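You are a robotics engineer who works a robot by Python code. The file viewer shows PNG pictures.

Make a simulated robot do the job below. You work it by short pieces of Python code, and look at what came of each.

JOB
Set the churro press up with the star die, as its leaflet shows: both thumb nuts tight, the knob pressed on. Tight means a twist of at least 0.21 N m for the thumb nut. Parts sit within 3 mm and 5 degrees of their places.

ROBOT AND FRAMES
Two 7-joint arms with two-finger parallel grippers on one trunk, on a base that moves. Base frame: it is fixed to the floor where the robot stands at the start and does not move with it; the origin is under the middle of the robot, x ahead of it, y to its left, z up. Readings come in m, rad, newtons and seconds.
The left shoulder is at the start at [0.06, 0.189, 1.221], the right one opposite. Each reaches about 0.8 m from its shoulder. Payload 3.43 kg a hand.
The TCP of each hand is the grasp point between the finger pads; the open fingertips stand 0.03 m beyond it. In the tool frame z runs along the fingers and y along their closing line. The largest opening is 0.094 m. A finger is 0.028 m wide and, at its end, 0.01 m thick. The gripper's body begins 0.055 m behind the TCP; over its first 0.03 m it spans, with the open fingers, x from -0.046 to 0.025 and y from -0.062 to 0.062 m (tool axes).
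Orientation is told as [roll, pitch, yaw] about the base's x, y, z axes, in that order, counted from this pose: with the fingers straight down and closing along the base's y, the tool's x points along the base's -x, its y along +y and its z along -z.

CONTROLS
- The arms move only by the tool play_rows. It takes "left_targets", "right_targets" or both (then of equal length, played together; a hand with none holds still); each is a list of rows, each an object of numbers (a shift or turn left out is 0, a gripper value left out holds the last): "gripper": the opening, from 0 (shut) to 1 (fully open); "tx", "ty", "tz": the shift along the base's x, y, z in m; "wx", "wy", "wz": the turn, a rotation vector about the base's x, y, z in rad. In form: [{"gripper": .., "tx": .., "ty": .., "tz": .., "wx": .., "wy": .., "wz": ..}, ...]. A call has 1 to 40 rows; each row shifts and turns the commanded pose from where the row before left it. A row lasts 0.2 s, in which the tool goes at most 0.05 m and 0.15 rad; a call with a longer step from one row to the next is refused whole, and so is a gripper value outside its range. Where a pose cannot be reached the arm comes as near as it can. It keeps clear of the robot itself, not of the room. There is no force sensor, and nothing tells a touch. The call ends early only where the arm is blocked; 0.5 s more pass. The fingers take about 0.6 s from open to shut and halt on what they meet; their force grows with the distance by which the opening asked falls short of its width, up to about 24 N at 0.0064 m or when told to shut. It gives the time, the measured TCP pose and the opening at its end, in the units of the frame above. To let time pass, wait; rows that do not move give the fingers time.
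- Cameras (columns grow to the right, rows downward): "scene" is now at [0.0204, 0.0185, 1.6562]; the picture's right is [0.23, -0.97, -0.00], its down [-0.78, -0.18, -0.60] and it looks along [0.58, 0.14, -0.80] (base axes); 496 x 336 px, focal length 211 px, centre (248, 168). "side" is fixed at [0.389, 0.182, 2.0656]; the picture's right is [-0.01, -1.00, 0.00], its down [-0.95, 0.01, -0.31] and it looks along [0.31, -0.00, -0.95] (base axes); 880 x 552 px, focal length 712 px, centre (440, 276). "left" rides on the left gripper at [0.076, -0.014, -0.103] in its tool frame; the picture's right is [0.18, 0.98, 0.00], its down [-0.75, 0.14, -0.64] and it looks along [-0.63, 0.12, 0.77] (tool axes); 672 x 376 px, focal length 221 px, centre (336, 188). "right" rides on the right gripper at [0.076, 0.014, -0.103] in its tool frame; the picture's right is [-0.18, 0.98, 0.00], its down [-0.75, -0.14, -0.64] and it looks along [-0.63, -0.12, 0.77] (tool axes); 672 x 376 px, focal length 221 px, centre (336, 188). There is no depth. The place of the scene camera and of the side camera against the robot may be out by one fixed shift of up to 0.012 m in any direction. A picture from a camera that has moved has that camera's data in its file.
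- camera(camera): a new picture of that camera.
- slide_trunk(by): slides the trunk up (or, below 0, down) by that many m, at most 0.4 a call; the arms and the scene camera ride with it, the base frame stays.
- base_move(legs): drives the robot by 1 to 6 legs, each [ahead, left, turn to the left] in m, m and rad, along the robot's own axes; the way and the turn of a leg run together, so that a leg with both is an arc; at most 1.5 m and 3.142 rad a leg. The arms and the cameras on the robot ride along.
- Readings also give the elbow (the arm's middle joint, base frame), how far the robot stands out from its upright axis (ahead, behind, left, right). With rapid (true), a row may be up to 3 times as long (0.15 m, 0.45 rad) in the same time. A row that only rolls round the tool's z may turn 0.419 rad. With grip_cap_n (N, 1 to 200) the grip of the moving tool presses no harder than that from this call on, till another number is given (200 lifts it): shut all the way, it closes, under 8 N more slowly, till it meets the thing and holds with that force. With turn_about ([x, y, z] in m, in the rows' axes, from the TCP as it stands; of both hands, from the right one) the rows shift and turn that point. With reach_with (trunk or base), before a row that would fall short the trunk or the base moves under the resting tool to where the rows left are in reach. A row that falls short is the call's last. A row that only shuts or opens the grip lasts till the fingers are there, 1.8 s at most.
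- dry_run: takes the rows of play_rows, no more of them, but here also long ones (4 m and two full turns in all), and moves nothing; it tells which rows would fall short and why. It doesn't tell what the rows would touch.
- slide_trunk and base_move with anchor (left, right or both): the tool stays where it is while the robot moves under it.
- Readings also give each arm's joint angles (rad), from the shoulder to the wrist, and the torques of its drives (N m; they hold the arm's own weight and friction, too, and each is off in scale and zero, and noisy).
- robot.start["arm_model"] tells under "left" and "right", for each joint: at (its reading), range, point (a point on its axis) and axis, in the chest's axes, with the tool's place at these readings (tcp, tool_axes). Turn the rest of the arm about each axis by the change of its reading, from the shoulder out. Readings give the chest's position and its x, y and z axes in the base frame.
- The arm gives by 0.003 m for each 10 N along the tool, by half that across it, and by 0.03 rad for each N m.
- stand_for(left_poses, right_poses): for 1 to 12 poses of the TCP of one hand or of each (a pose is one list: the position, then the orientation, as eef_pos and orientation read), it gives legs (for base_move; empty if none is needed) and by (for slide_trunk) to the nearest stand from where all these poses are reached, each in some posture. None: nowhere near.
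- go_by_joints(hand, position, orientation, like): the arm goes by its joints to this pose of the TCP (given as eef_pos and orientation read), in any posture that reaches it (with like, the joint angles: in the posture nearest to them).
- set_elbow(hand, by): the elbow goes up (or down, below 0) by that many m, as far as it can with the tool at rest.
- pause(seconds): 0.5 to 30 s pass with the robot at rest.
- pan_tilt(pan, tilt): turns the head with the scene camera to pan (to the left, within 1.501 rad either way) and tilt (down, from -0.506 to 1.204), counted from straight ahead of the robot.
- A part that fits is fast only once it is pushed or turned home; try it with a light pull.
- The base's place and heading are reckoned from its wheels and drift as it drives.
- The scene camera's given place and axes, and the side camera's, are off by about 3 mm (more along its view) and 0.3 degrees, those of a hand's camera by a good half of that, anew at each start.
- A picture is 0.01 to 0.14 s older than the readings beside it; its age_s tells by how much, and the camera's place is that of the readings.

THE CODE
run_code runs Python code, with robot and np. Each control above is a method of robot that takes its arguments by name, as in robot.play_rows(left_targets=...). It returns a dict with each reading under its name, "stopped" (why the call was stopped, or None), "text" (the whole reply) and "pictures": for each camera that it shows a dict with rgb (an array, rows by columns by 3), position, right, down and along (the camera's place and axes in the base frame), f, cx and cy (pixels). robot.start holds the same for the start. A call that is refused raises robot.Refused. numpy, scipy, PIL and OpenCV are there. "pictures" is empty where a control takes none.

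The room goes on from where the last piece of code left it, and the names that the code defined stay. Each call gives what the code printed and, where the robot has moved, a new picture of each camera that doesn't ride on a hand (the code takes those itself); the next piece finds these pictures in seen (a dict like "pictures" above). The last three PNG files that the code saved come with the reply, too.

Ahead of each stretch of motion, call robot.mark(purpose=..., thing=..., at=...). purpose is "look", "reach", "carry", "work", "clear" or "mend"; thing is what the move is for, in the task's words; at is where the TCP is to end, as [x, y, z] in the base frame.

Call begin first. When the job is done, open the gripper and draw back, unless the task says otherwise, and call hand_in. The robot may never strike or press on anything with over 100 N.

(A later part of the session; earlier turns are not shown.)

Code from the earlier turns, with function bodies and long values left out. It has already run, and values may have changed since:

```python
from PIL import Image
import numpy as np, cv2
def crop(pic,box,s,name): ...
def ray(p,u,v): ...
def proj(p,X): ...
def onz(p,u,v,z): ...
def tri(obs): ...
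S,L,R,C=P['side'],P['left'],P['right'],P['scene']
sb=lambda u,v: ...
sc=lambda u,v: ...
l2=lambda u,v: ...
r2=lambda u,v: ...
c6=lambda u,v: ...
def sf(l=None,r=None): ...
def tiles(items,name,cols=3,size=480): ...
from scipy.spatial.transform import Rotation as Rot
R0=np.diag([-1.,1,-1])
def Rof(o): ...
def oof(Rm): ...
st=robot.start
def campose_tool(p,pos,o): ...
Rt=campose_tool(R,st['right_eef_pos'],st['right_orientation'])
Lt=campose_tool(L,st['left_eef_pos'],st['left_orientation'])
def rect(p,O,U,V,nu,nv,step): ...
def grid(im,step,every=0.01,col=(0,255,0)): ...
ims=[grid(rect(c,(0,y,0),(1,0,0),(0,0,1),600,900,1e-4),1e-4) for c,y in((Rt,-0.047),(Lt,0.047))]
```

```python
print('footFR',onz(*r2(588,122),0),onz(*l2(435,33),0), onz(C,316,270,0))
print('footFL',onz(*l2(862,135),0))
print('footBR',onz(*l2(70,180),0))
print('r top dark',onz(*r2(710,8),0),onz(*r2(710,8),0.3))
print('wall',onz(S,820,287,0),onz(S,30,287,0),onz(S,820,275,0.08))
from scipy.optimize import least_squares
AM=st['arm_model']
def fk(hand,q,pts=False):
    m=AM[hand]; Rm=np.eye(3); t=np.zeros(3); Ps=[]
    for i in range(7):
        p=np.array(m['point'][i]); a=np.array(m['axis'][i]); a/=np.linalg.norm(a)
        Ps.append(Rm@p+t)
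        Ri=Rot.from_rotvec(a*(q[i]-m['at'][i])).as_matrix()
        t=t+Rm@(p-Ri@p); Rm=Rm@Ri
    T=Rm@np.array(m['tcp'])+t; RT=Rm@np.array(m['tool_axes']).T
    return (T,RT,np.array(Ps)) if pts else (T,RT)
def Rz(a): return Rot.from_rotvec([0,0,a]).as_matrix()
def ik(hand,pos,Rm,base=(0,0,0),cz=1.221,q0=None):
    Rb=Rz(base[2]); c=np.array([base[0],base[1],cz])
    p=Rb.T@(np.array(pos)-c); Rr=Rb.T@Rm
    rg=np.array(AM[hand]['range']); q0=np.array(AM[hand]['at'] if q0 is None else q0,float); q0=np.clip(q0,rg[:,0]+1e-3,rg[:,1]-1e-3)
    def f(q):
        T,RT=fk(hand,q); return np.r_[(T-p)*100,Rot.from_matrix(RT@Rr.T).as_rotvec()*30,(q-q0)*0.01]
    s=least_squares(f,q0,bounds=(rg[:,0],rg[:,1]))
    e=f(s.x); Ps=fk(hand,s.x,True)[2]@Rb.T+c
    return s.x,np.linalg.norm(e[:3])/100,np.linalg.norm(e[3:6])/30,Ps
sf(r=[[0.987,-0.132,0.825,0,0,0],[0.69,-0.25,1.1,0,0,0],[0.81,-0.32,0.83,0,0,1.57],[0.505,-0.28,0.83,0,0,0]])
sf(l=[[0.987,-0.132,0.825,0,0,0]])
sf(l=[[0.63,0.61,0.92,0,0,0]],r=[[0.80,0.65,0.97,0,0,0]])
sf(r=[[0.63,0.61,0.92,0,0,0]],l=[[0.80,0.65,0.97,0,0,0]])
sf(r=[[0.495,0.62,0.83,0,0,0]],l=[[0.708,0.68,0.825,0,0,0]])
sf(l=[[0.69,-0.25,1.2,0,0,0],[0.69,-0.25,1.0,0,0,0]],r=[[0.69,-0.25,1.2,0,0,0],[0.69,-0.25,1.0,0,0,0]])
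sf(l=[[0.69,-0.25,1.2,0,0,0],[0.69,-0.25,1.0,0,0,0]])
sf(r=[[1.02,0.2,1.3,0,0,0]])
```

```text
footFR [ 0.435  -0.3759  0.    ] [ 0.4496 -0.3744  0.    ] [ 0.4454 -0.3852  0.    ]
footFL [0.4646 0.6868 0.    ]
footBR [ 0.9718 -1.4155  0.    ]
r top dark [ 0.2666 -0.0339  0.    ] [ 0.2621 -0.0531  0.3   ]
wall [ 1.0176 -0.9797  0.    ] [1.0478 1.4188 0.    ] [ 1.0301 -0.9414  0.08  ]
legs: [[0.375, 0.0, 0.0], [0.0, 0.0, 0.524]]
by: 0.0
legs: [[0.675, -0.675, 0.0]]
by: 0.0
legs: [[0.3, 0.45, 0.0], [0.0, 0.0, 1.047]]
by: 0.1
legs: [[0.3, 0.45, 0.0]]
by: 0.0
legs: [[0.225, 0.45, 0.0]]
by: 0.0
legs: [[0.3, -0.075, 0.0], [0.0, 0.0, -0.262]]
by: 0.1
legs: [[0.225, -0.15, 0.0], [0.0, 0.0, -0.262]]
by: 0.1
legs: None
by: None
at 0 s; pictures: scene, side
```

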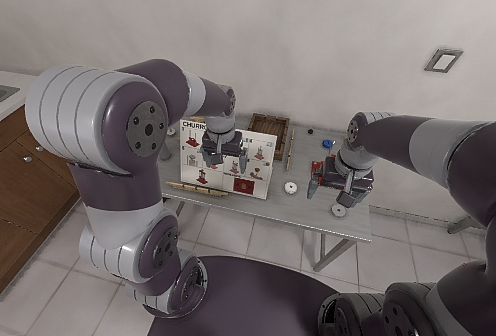

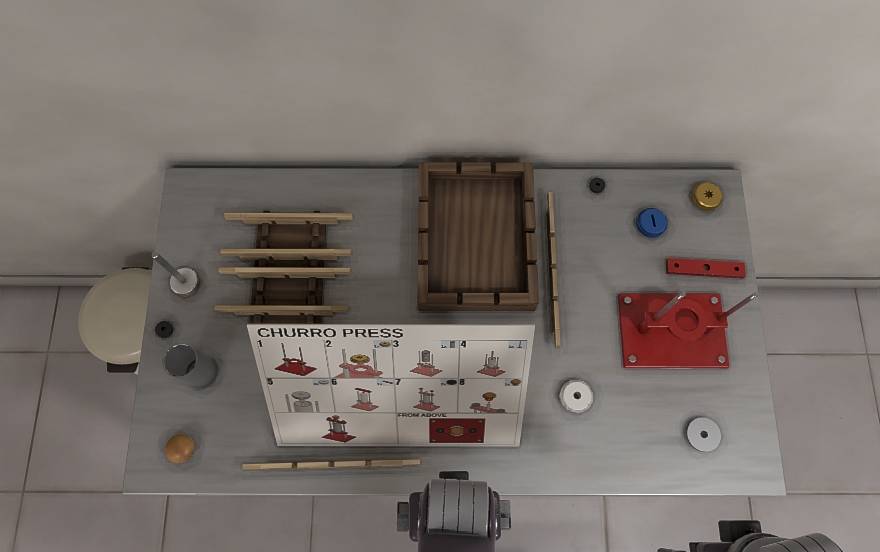

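```python
robot.mark(purpose='reach',thing='star die',at=[0.95,-0.35,0.83])
r=robot.base_move(legs=[[0.30,-0.12,0]])
print(r['text'])
last=r
def snap(c):
    x=robot.camera(camera=c); return x['pictures'][c]
x=robot.camera(camera='right'); print(x['text']); print(x.keys())
R1=x['pictures']['right']; L1=snap('left')
crop(R1,(0,0,672,376),2,'a.png'); crop(L1,(0,0,672,376),2,'b.png')
print({k:v for k,v in campose_tool(R1,r['right_eef_pos'],r['right_orientation']).items() if k!='rgb'})
print({k:v for k,v in campose_tool(L1,r['left_eef_pos'],r['left_orientation']).items() if k!='rgb'})
```

```text
time_s: 2.6
left_eef_pos: [0.6868, 0.0438, 1.1855]
left_orientation: [0.0, 0.004, -0.012]
left_finger_gap: 0.094
left_joint angles: [-0.073, 0.12, 0.072, 2.032, 0.0, 0.92, 0.073]
left_joint torques: [0.25, -5.99, -5.76, -3.76, 0.05, 0.15, 0.09]
left_elbow: [0.4515, 0.0652, 1.5282]
right_eef_pos: [0.6276, -0.2528, 1.2083]
right_orientation: [0.0, 0.002, -0.013]
right_finger_gap: 0.0938
right_joint angles: [-0.215, -0.005, -0.028, 2.213, 0.0, 0.962, 0.215]
right_joint torques: [0.03, -7.68, -6.14, -4.76, 0.06, 0.01, -0.09]
right_elbow: [0.3882, -0.2993, 1.5408]
trunk travel left (down, up): [-0.793, 0.197]
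robot x, y, heading: [0.3022, -0.1192, -0.015]
stands out: [0.427, 0.255, 0.259, 0.267]
chest position: [0.3075, -0.1176, 1.2207]
chest axes: [[0.9999, -0.0117, -0.0019], [0.0117, 0.9999, 0.0002], [0.0019, -0.0002, 1.0]]
head pan, tilt: [0.229, 0.927]
taken
dict_keys(['stopped', 'text', 'taken', 'pictures'])
{'position': array([ 0.075 ,  0.0147, -0.102 ]), 'right': array([-0.1823,  0.9833, -0.0002]), 'down': array([-0.7541, -0.14  , -0.6416]), 'along': array([-0.6309, -0.1168,  0.767 ]), 'f': 221.4, 'cx': 336.0, 'cy': 188.0, 'age_s': 0.031}
{'position': array([ 0.0768, -0.0134, -0.1039]), 'right': array([0.1847, 0.9829, 0.0002]), 'down': array([-0.7524,  0.1416, -0.6433]), 'along': array([-0.6322,  0.1186,  0.7656]), 'f': 221.4, 'cx': 336.0, 'cy': 188.0, 'age_s': 0.015}
at 3 s; pictures: scene, side, a.png, b.png
```

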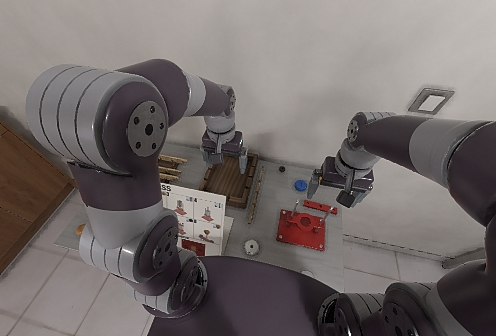

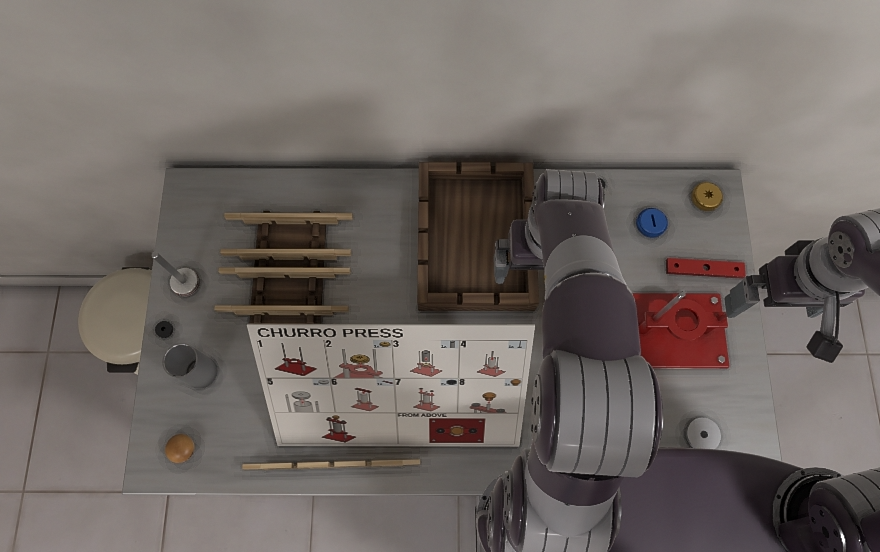

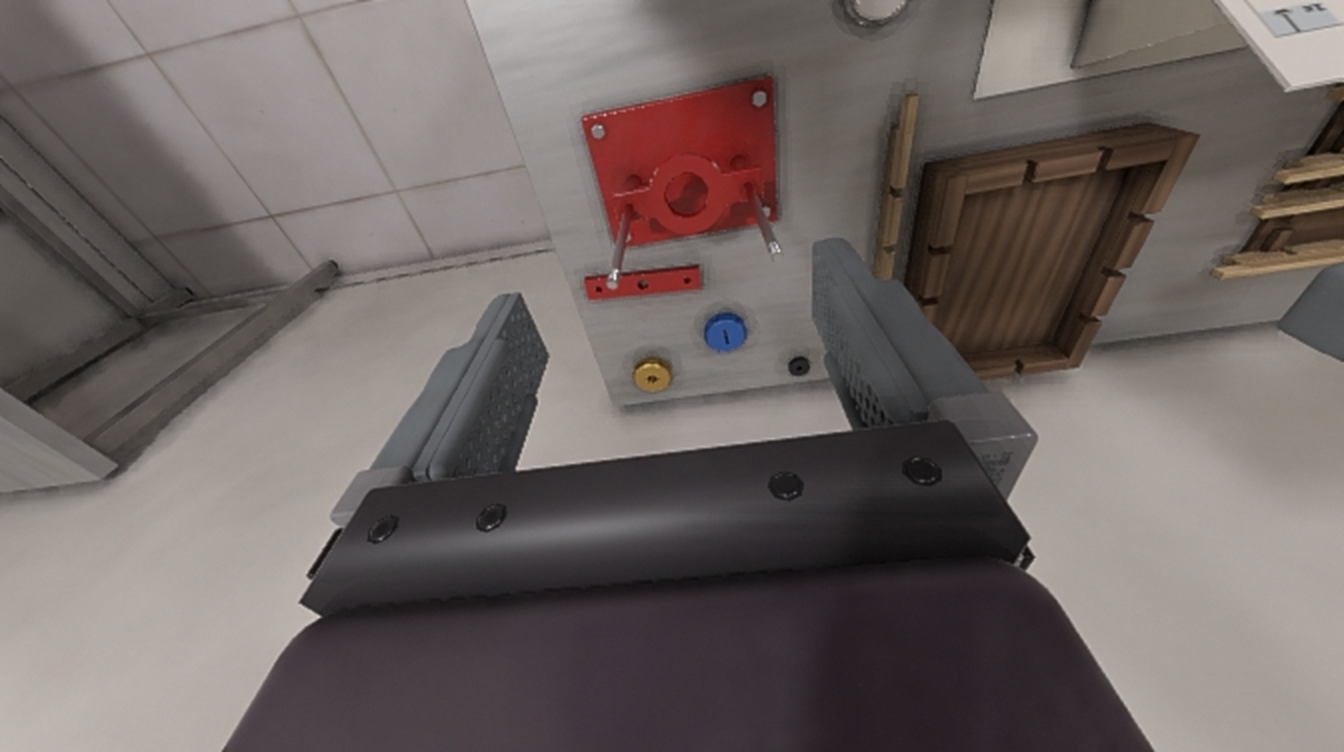

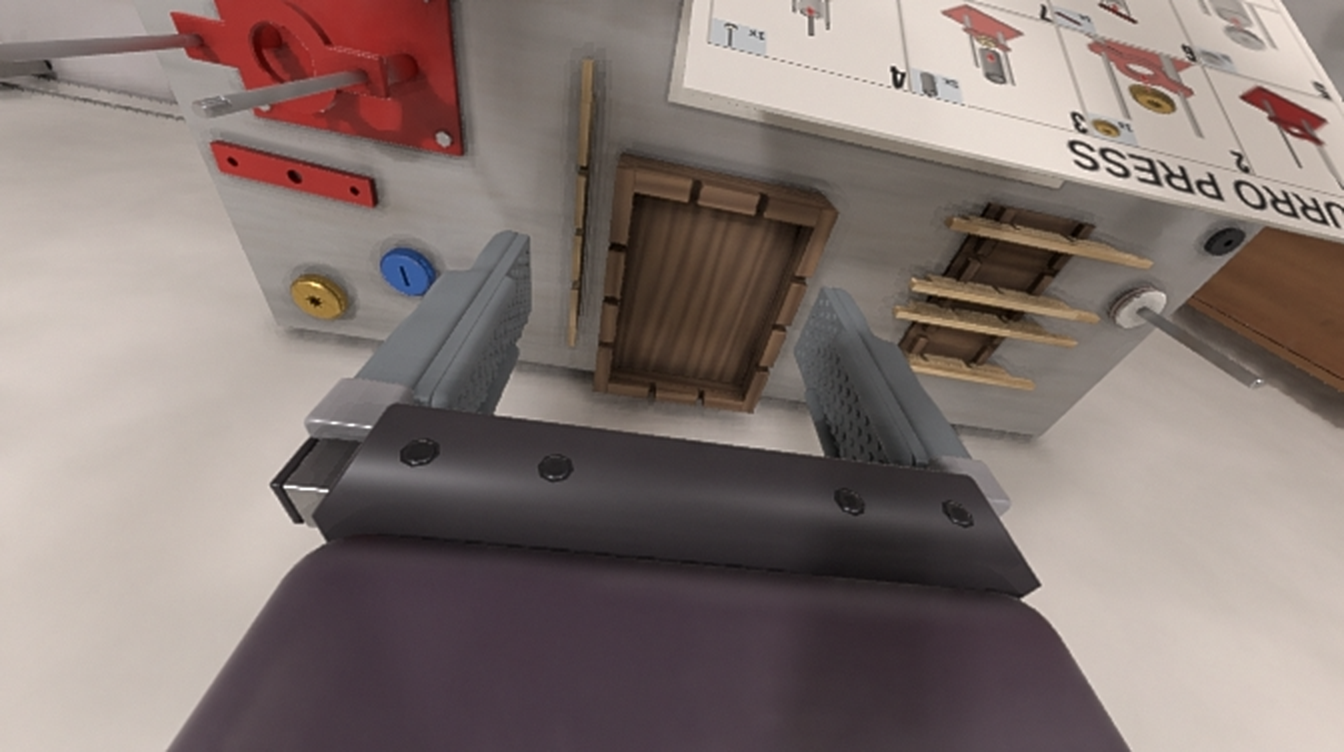

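```python
S1=seen['side']; C1=seen['scene']
crop(R1,(285,30,405,160),9,'a.png')
crop(L1,(0,0,240,110),6,'b.png')
tiles([(R1,(326,187),16),(R1,(363,166),16),(R1,(399,183),16),(L1,(159,148),20),(L1,(204,136),20),(L1,(595,165),45)],'c.png')
```

```text
at 3 s; pictures: a.png, b.png, c.png
```

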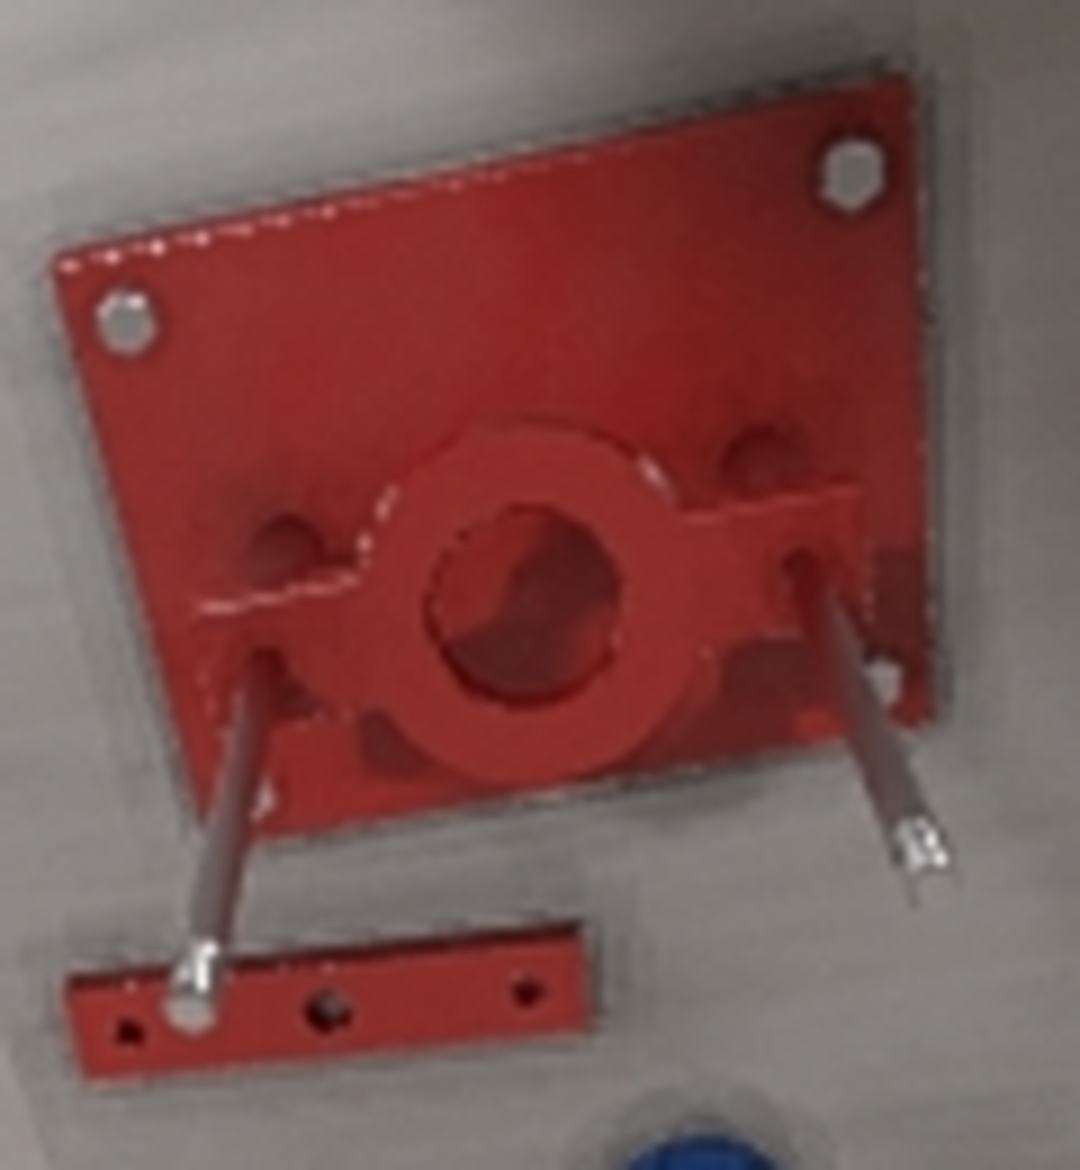

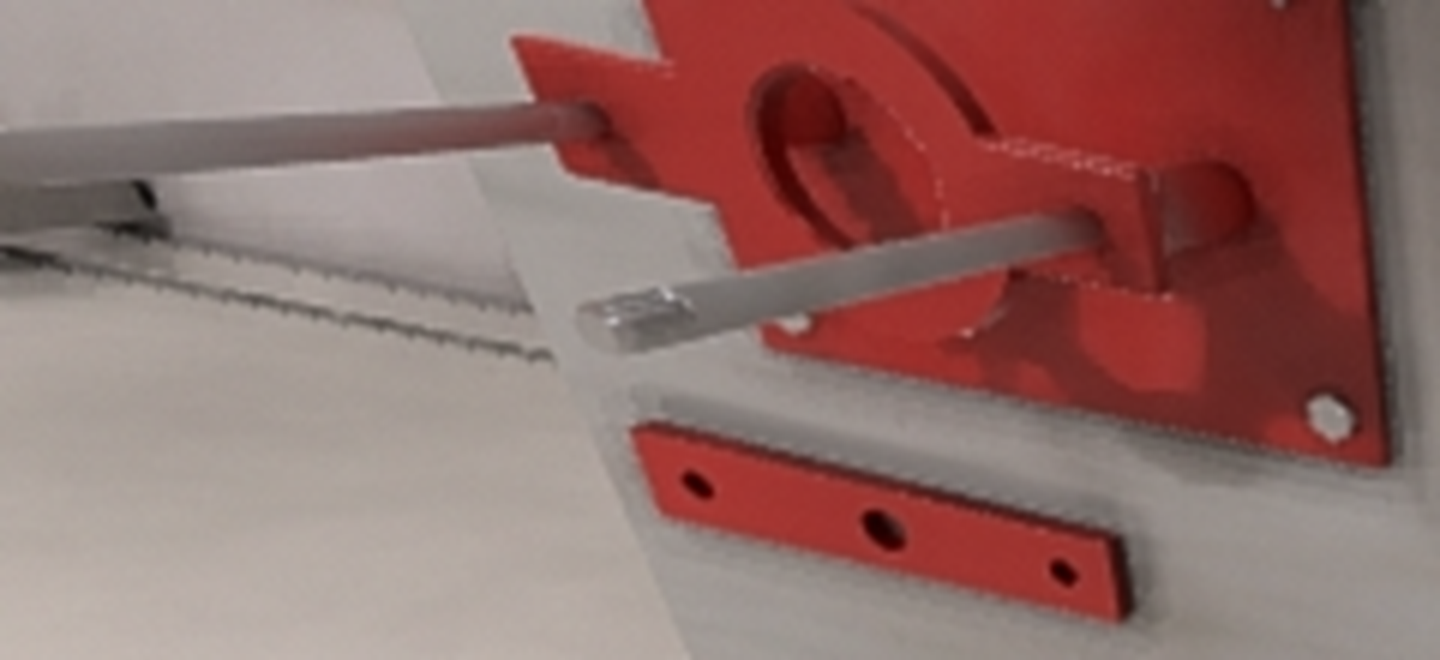

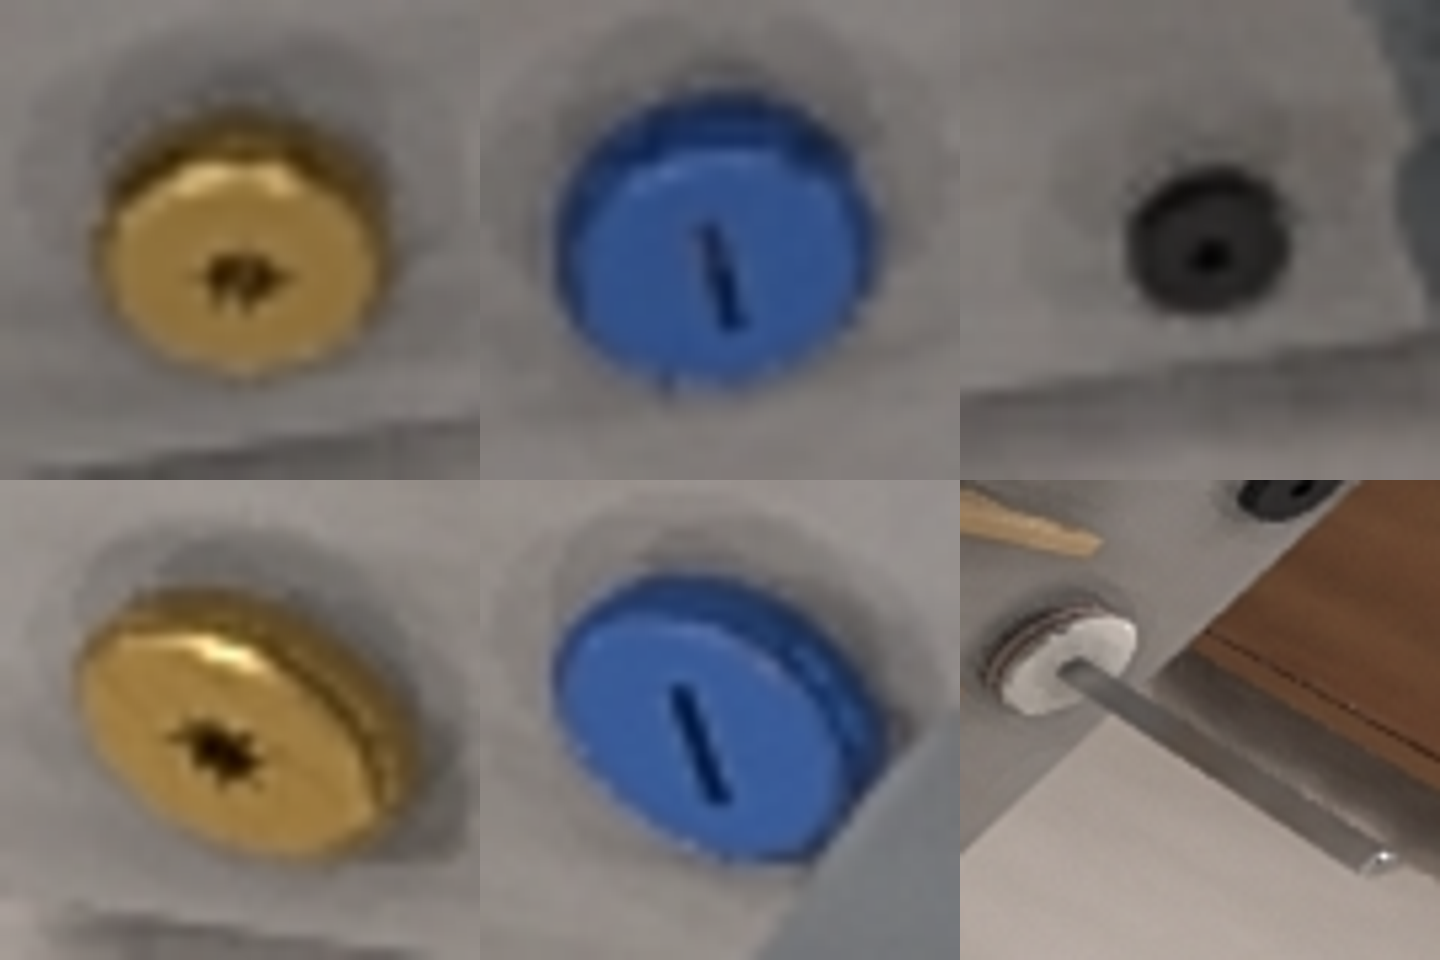

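```python
a9=lambda u,v:(R1,285+u/9,30+v/9); b6=lambda u,v:(L1,u/6,v/6)
for n,o in dict(barR=[a9(129,1031),b6(698,485)],barM=[a9(328,1011),b6(884,529)],barL=[a9(528,992),b6(1063,572)],
   rodLtip=[a9(928,880),b6(600,325)],ring=[a9(525,607),b6(848,160)],boltBL=[a9(880,684),b6(1328,418)],
   star=[(R1,310+243/15,171+280/15),(L1,139+220/12,128+(752-480)/12)],
   blue=[(R1,347+(722-480)/15,150+276/15),(L1,184+(701-480)/12,116+(745-480)/12)]).items():
    print(n,*tri(o))
from scipy.spatial.transform import Slerp
from scipy.interpolate import CubicSpline, PchipInterpolator
def tiltR(tilt,yaw): return Rof([0,-np.radians(tilt),np.radians(yaw)])
print(tiltR(45,0))
CMD={h:[np.array(last[h+'_eef_pos']),Rof(last[h+'_orientation'])] for h in('left','right')}
def plan(start,wps,v=0.045,w=0.13,ease=True,n=None,blend=0.25):
    """wps: list of (pos,R,grip or None). Rounded polyline, eased. Returns list of (pos,R,grip)."""
    Ps=[np.array(start[0],float)]+[np.array(x[0],float) for x in wps]
    Rs=[start[1]]+[x[1] for x in wps]
    seg=[max(np.linalg.norm(Ps[i+1]-Ps[i])/v,Rot.from_matrix(Rs[i+1]@Rs[i].T).magnitude()/w,1e-3) for i in range(len(wps))]
    T=np.r_[0,np.cumsum(seg)]
    sl=Slerp(T,Rot.from_matrix(np.array(Rs)))
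    def pos(t): return np.array([np.interp(t,T,[p[k] for p in Ps]) for k in range(3)])
    def rpos(t):
        for i in range(1,len(T)-1):
            b=blend*min(seg[i-1],seg[i])*2*0.999 if blend<=0.25 else 0.5*min(seg[i-1],seg[i])
            if abs(t-T[i])<b:
                s=(t-T[i]+b)/(2*b); return (1-s)**2*pos(T[i]-b)+2*s*(1-s)*Ps[i]+s*s*pos(T[i]+b)
        return pos(t)
    N=n or int(np.ceil(T[-1]+(1.2 if ease and T[-1]>1.5 else 0)))
    wts=np.ones(N)
    if ease and N>=3: wts[0]=0.55; wts[-1]=0.35
    if ease and N>=6: wts[-2]=0.8
    ts=np.cumsum(wts)/wts.sum()*T[-1]
    out=[]
    for t in ts:
        t=min(t,T[-1]); i=min(np.searchsorted(T,t-1e-9,side='left'),len(wps)); i=max(i,1)
        g=wps[i-1][2] if len(wps[i-1])>2 else None
        out.append((rpos(t),sl(t).as_matrix(),g))
    return out
def torows(start,traj):
    rows=[];p,Rm=start
    for q,Q,g in traj:
        d=q-p; w=Rot.from_matrix(Q@Rm.T).as_rotvec()
        row=dict(tx=float(d[0]),ty=float(d[1]),tz=float(d[2]),wx=float(w[0]),wy=float(w[1]),wz=float(w[2]))
        if g is not None: row['gripper']=float(g)
        rows.append(row); p,Rm=q,Q
    return rows
def basepose(r): 
    c=r['chest position']; return (c[0],c[1],r['robot x, y, heading'][2]),c[2]
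def armpts(hand,pos,Rm,Ps):
    pts=[]
    for s in np.linspace(0,1,12): pts.append((Ps[3]*(1-s)+Ps[5]*s,0.045,'fore'))
    for z in np.linspace(-0.205,-0.13,4): pts.append((pos+Rm@[0,0,z],0.045,'wrist'))
    for x in np.linspace(-0.046,0.025,5):
        for y in np.linspace(-0.062,0.062,13):
            for z in(-0.055,-0.075,-0.095,-0.12): pts.append((pos+Rm@[x,y,z],0.0,'body'))
    sy=0.014 if hand=='right' else -0.014
    pts.append((pos+Rm@[0.083,sy,-0.111],0.03,'cam'))
    return pts
def segd(p,a,b):
    a=np.array(a,float);b=np.array(b,float);t=np.clip((p-a)@(b-a)/((b-a)@(b-a)),0,1);return np.linalg.norm(p-a-t*(b-a))
RODS=[((0.689,-0.30,0.87),(0.689,-0.30,1.04)),((0.689,-0.19,0.87),(0.689,-0.19,1.04))]
def check(hand,traj,r=None,base=None,cz=None,q=None):
    r=r or last; b,c=basepose(r); b=base or b; c=cz or c; q=np.array(r[hand+'_joint angles']) if q is None else q
    for p,Rm,g in traj:
        q,e,ea,Ps=ik(hand,p,Rm,b,c,q)
        pts=armpts(hand,p,Rm,Ps)
        d=min((min(segd(x,*rd) for rd in RODS)-rr-0.004,nm) for x,rr,nm in pts)
        print(np.round(p,3),np.round(q,2),'err %.3f %.2f'%(e,ea),'rod %.3f %s'%d,'elb',np.round(Ps[3],2),'minz %.3f'%min(x[2]-rr for x,rr,nm in pts))
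    return q
Rd=tiltR(45,30)
G=np.array([0.959,-0.340,0.80])-Rd@[0.012,0,0.026]
print(G)
H=G+[0,0,0.05]+Rd@[0,0,-0.04]
tr=plan(CMD['right'],[((0.80,-0.39,1.15),tiltR(20,15)),(H,Rd)])
q=check('right',tr); q=check('right',[(G,Rd,None)],q=q)
print(robot.dry_run(right_targets=torows(CMD['right'],tr+[(G,Rd,None)]))['text'])
```

```text
barR [ 0.8033 -0.3813  0.8112] [[0.0, 0.1], [-0.0, -0.2]]
barM [ 0.8076 -0.325   0.8117] [[0.0, 0.0], [-0.0, -0.1]]
barL [ 0.8127 -0.2694  0.8112] [[0.0, -0.1], [-0.1, 0.1]]
rodLtip [ 0.6898 -0.1941  1.0344] [[0.0, -0.4], [-0.1, 0.5]]
ring [ 0.6875 -0.2499  0.8824] [[0.0, -0.5], [-0.1, 0.7]]
boltBL [ 0.745  -0.1693  0.8155] [[0.0, 0.0], [-0.0, -0.1]]
star [ 0.9531 -0.3456  0.8218] [[0.0, 0.0], [-0.0, -0.1]]
blue [ 0.8999 -0.2321  0.8212] [[0.0, 0.0], [-0.0, -0.0]]
[[-0.7071  0.      0.7071]
 [ 0.      1.      0.    ]
 [-0.7071  0.     -0.7071]]
[ 0.9504 -0.3449  0.8269]
[ 0.646 -0.267  1.202] [-0.16  0.02 -0.02  2.2   0.    0.91  0.13] err 0.000 0.00 rod 0.215 body elb [ 0.4  -0.3   1.54] minz 1.256
[ 0.678 -0.293  1.191] [-0.05  0.08 -0.    2.16  0.02  0.8  -0.04] err 0.000 0.00 rod 0.202 body elb [ 0.42 -0.31  1.53] minz 1.243
[ 0.711 -0.319  1.18 ] [ 0.04  0.15  0.01  2.1   0.06  0.71 -0.22] err 0.000 0.00 rod 0.187 body elb [ 0.45 -0.31  1.53] minz 1.229
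[ 0.742 -0.343  1.167] [ 0.12  0.23  0.03  2.04  0.14  0.63 -0.41] err 0.000 0.00 rod 0.171 body elb [ 0.47 -0.32  1.52] minz 1.214
[ 0.772 -0.36   1.149] [ 0.18  0.31  0.05  1.98  0.25  0.54 -0.61] err 0.000 0.00 rod 0.153 body elb [ 0.5  -0.33  1.51] minz 1.193
[ 0.798 -0.372  1.125] [ 0.22  0.39  0.1   1.91  0.41  0.45 -0.85] err 0.000 0.00 rod 0.136 body elb [ 0.52 -0.35  1.49] minz 1.168
[ 0.823 -0.378  1.097] [ 0.24  0.46  0.18  1.82  0.66  0.39 -1.15] err 0.000 0.00 rod 0.121 body elb [ 0.55 -0.36  1.47] minz 1.133
[ 0.844 -0.379  1.063] [ 0.26  0.5   0.34  1.68  0.96  0.36 -1.49] err 0.000 0.00 rod 0.106 cam elb [ 0.57 -0.37  1.44] minz 1.090
[ 0.864 -0.374  1.025] [ 0.26  0.53  0.54  1.48  1.24  0.37 -1.8 ] err 0.000 0.00 rod 0.093 cam elb [ 0.59 -0.37  1.4 ] minz 1.044
[ 0.884 -0.369  0.987] [ 0.26  0.61  0.69  1.28  1.44  0.41 -2.03] err 0.000 0.00 rod 0.099 cam elb [ 0.61 -0.38  1.36] minz 0.997
[ 0.903 -0.365  0.949] [ 0.26  0.73  0.76  1.1   1.57  0.47 -2.19] err 0.000 0.00 rod 0.110 body elb [ 0.62 -0.38  1.32] minz 0.950
[ 0.919 -0.361  0.919] [ 0.26  0.87  0.76  0.95  1.64  0.51 -2.27] err 0.000 0.00 rod 0.108 fore elb [ 0.63 -0.38  1.28] minz 0.912
[ 0.926 -0.359  0.905] [ 0.26  0.94  0.75  0.89  1.66  0.53 -2.3 ] err 0.000 0.00 rod 0.103 fore elb [ 0.63 -0.38  1.26] minz 0.895
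[ 0.95  -0.345  0.827] [ 0.22  1.33  0.56  0.66  1.63  0.51 -2.23] err 0.000 0.00 rod 0.063 fore elb [ 0.65 -0.38  1.18] minz 0.817
every row is in reach
at 3 s; pictures: scene, side
```

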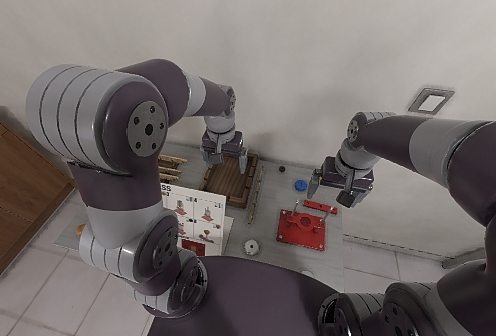

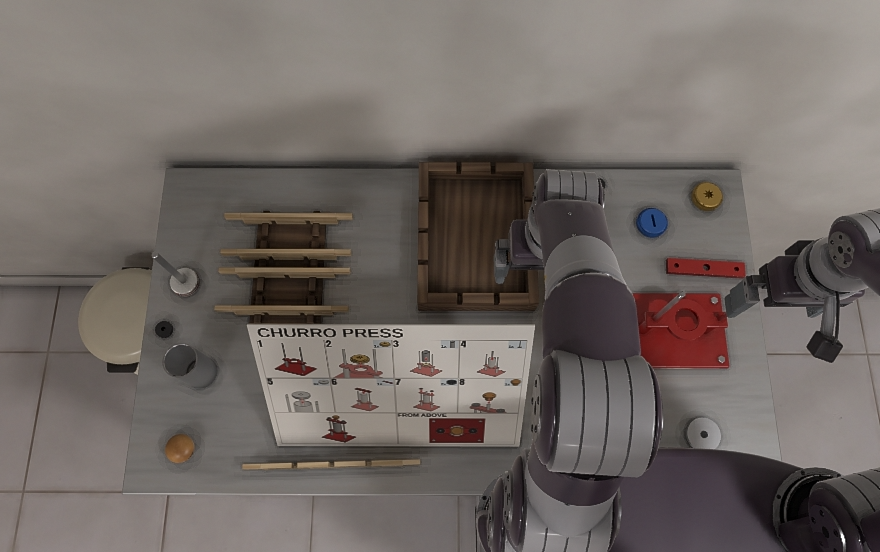

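```python
LOG=[]
def show(r,hands=('left','right')):
    for h in hands:
        print(h,r[h+'_eef_pos'],r[h+'_orientation'],'gap',r[h+'_finger_gap'],'\n  q',r[h+'_joint angles'],'tq',r[h+'_joint torques'],'elb',r[h+'_elbow'])
        print('  cmd',CMD[h][0],oof(CMD[h][1]),' diff',np.array(r[h+'_eef_pos'])-CMD[h][0],Rot.from_matrix(Rof(r[h+'_orientation'])@CMD[h][1].T).as_rotvec())
    print('t',r['time_s'],'stopped',r['stopped'],'base',r['robot x, y, heading'],'chest',r['chest position'])
def play(trs,quiet=False,**kw):
    global last
    n=max(len(t) for t in trs.values()); a={}
    for h,t in trs.items():
        t=list(t)+[(t[-1][0],t[-1][1],None)]*(n-len(t))
        a[h+'_targets']=torows(CMD[h],t)
    r=robot.play_rows(**a,**kw); last=r
    for h,t in trs.items(): CMD[h]=[np.array(t[-1][0]),t[-1][1]]
    LOG.append(r)
    if r['stopped']: print('STOPPED',r['text'])
    if not quiet: show(r,list(trs))
    return r
def go(hand,wps,v=0.045,w=0.13,n=None,ease=True,quiet=False,**kw):
    return play({hand:plan(CMD[hand],wps,v=v,w=w,n=n,ease=ease)},quiet=quiet,**kw)
PIC={}
def take(c,name):
    p=dict(snap(c)); p['cam']=c; p['r']=last; p['stand']=STAND
    if c in CMD: p['cmd']=[CMD[c][0].copy(),CMD[c][1].copy()]
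    PIC[name]=p; return p
STAND=1
for nm,p,c,rr,sd in(('R0',R,'right',st,0),('L0',L,'left',st,0),('S0',S,'side',st,0),('C0',C,'scene',st,0),('R1',R1,'right',last,1),('L1',L1,'left',last,1),('C1',C1,'scene',last,1)):
    PIC[nm]=dict(p,cam=c,r=rr,stand=sd)
Rd=tiltR(45,25)
G=np.array([0.955,-0.344,0.808])-Rd@[0.012,0,0.026]
H=G+[0,0,0.035]+Rd@[0,0,-0.03]
r=go('right',[((0.80,-0.385,1.14),tiltR(20,12),0.85),(H,Rd,0.85)])
print(r['pictures'].keys())
p=take('right','R2'); crop(p,(0,0,672,376),2,'a.png')
print({k:v for k,v in campose_tool(p,r['right_eef_pos'],r['right_orientation']).items() if k in('position','along')})
print({k:v for k,v in campose_tool(p,CMD['right'][0],oof(CMD['right'][1])).items() if k in('position','along')})
p=take('left','L2'); crop(p,(0,0,672,376),2,'b.png'); print(p['position'],L1['position'],p['along'],L1['along'])
```

```text
right [0.9261, -0.3584, 0.891] [0.002, -0.786, 0.438] gap 0.0798 
  q [0.246, 0.927, 0.846, 0.827, 1.787, 0.485, -2.347] tq [0.13, -17.29, -9.87, -3.96, 0.3, 0.52, -0.06] elb [0.6302, -0.3767, 1.2476]
  cmd [ 0.9268 -0.3571  0.8911] [ 0.     -0.7854  0.4363]  diff [-0.0007 -0.0013 -0.0001] [0.0015 0.0001 0.0031]
t 6.3 stopped None base [0.3021, -0.1192, -0.015] chest [0.3073, -0.1178, 1.2207]
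dict_keys([])
{'position': array([ 0.078 ,  0.0135, -0.1024]), 'along': array([-0.6306, -0.119 ,  0.767 ])}
{'position': array([ 0.079 ,  0.0122, -0.1032]), 'along': array([-0.6312, -0.1158,  0.767 ])}
[0.6079 0.03   1.2895] [0.6103 0.0313 1.2897] [ 0.6308  0.1105 -0.768 ] [ 0.6305  0.111  -0.7681]
at 6 s; pictures: scene, side, a.png, b.png
```

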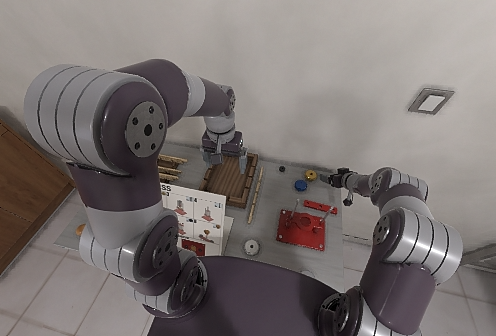

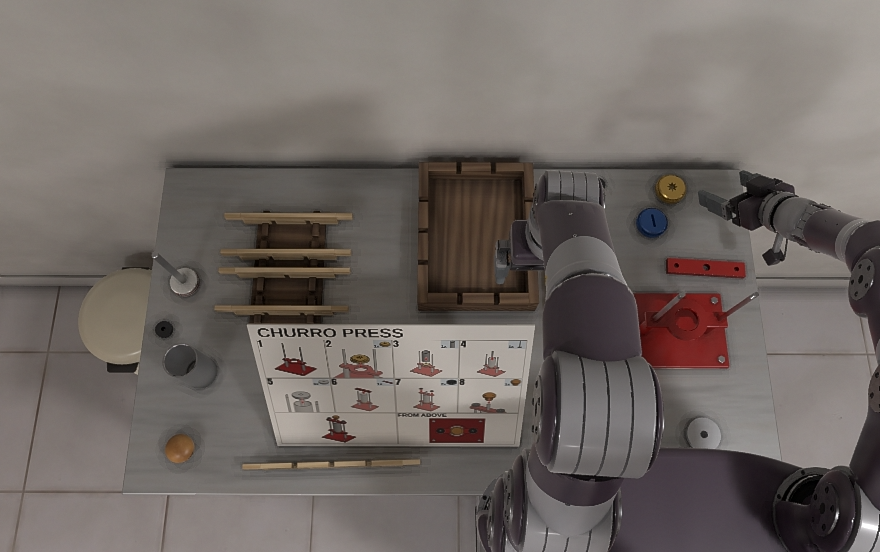

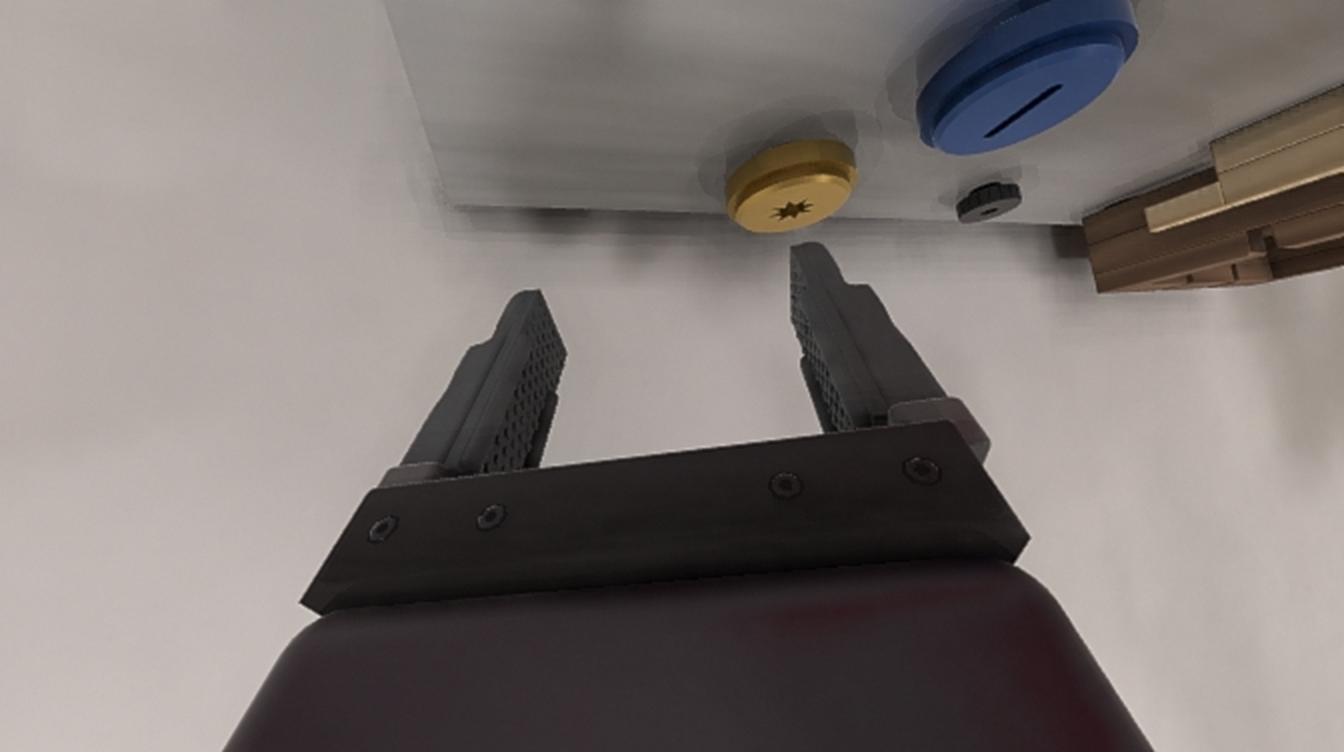

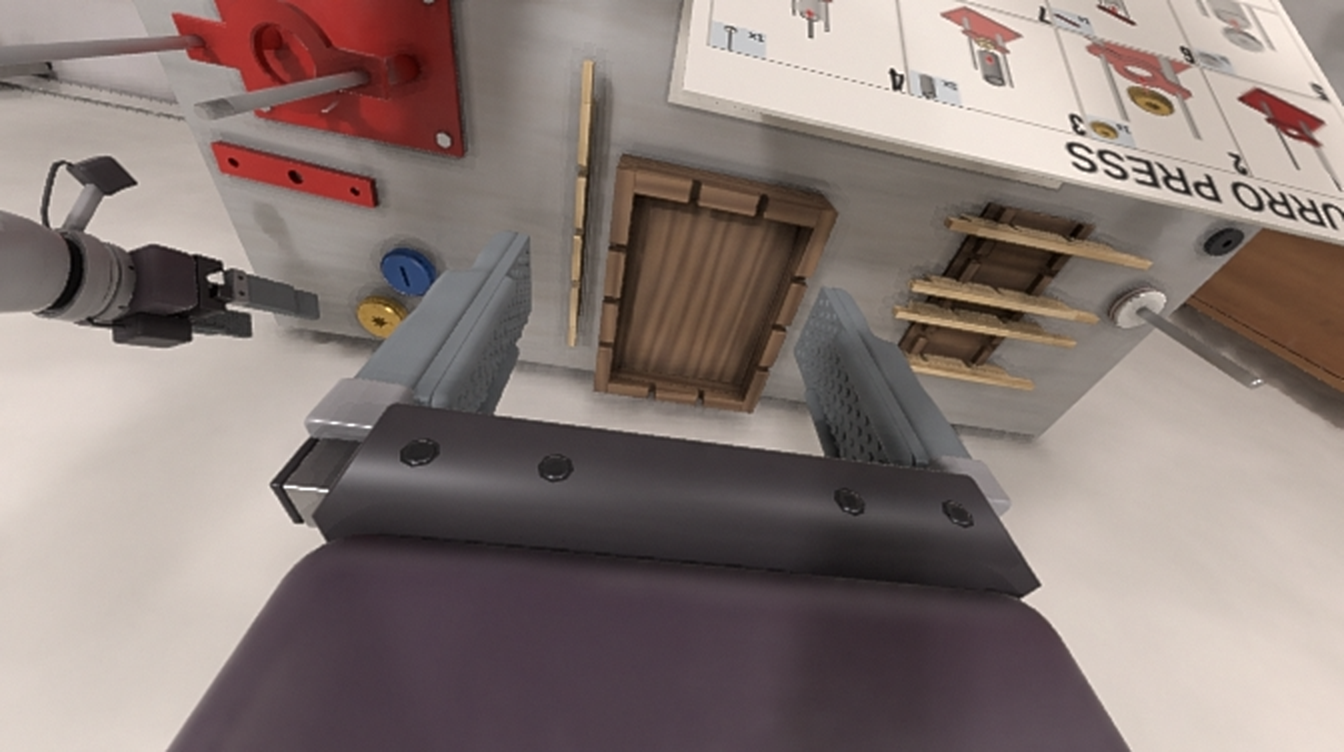

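```python
S2=seen['side']; R2=PIC['R2']; L2=PIC['L2']
tiles([(S1,(680,230),80),(S2,(680,230),80)],'a.png',2,720)
crop(R2,(340,0,600,130),5.5,'b.png')
tiles([(S2,(671,188),24),(L2,(190,158),20),(R2,(396,93),40)],'c.png')
```

```text
at 6 s; pictures: a.png, b.png, c.png
```

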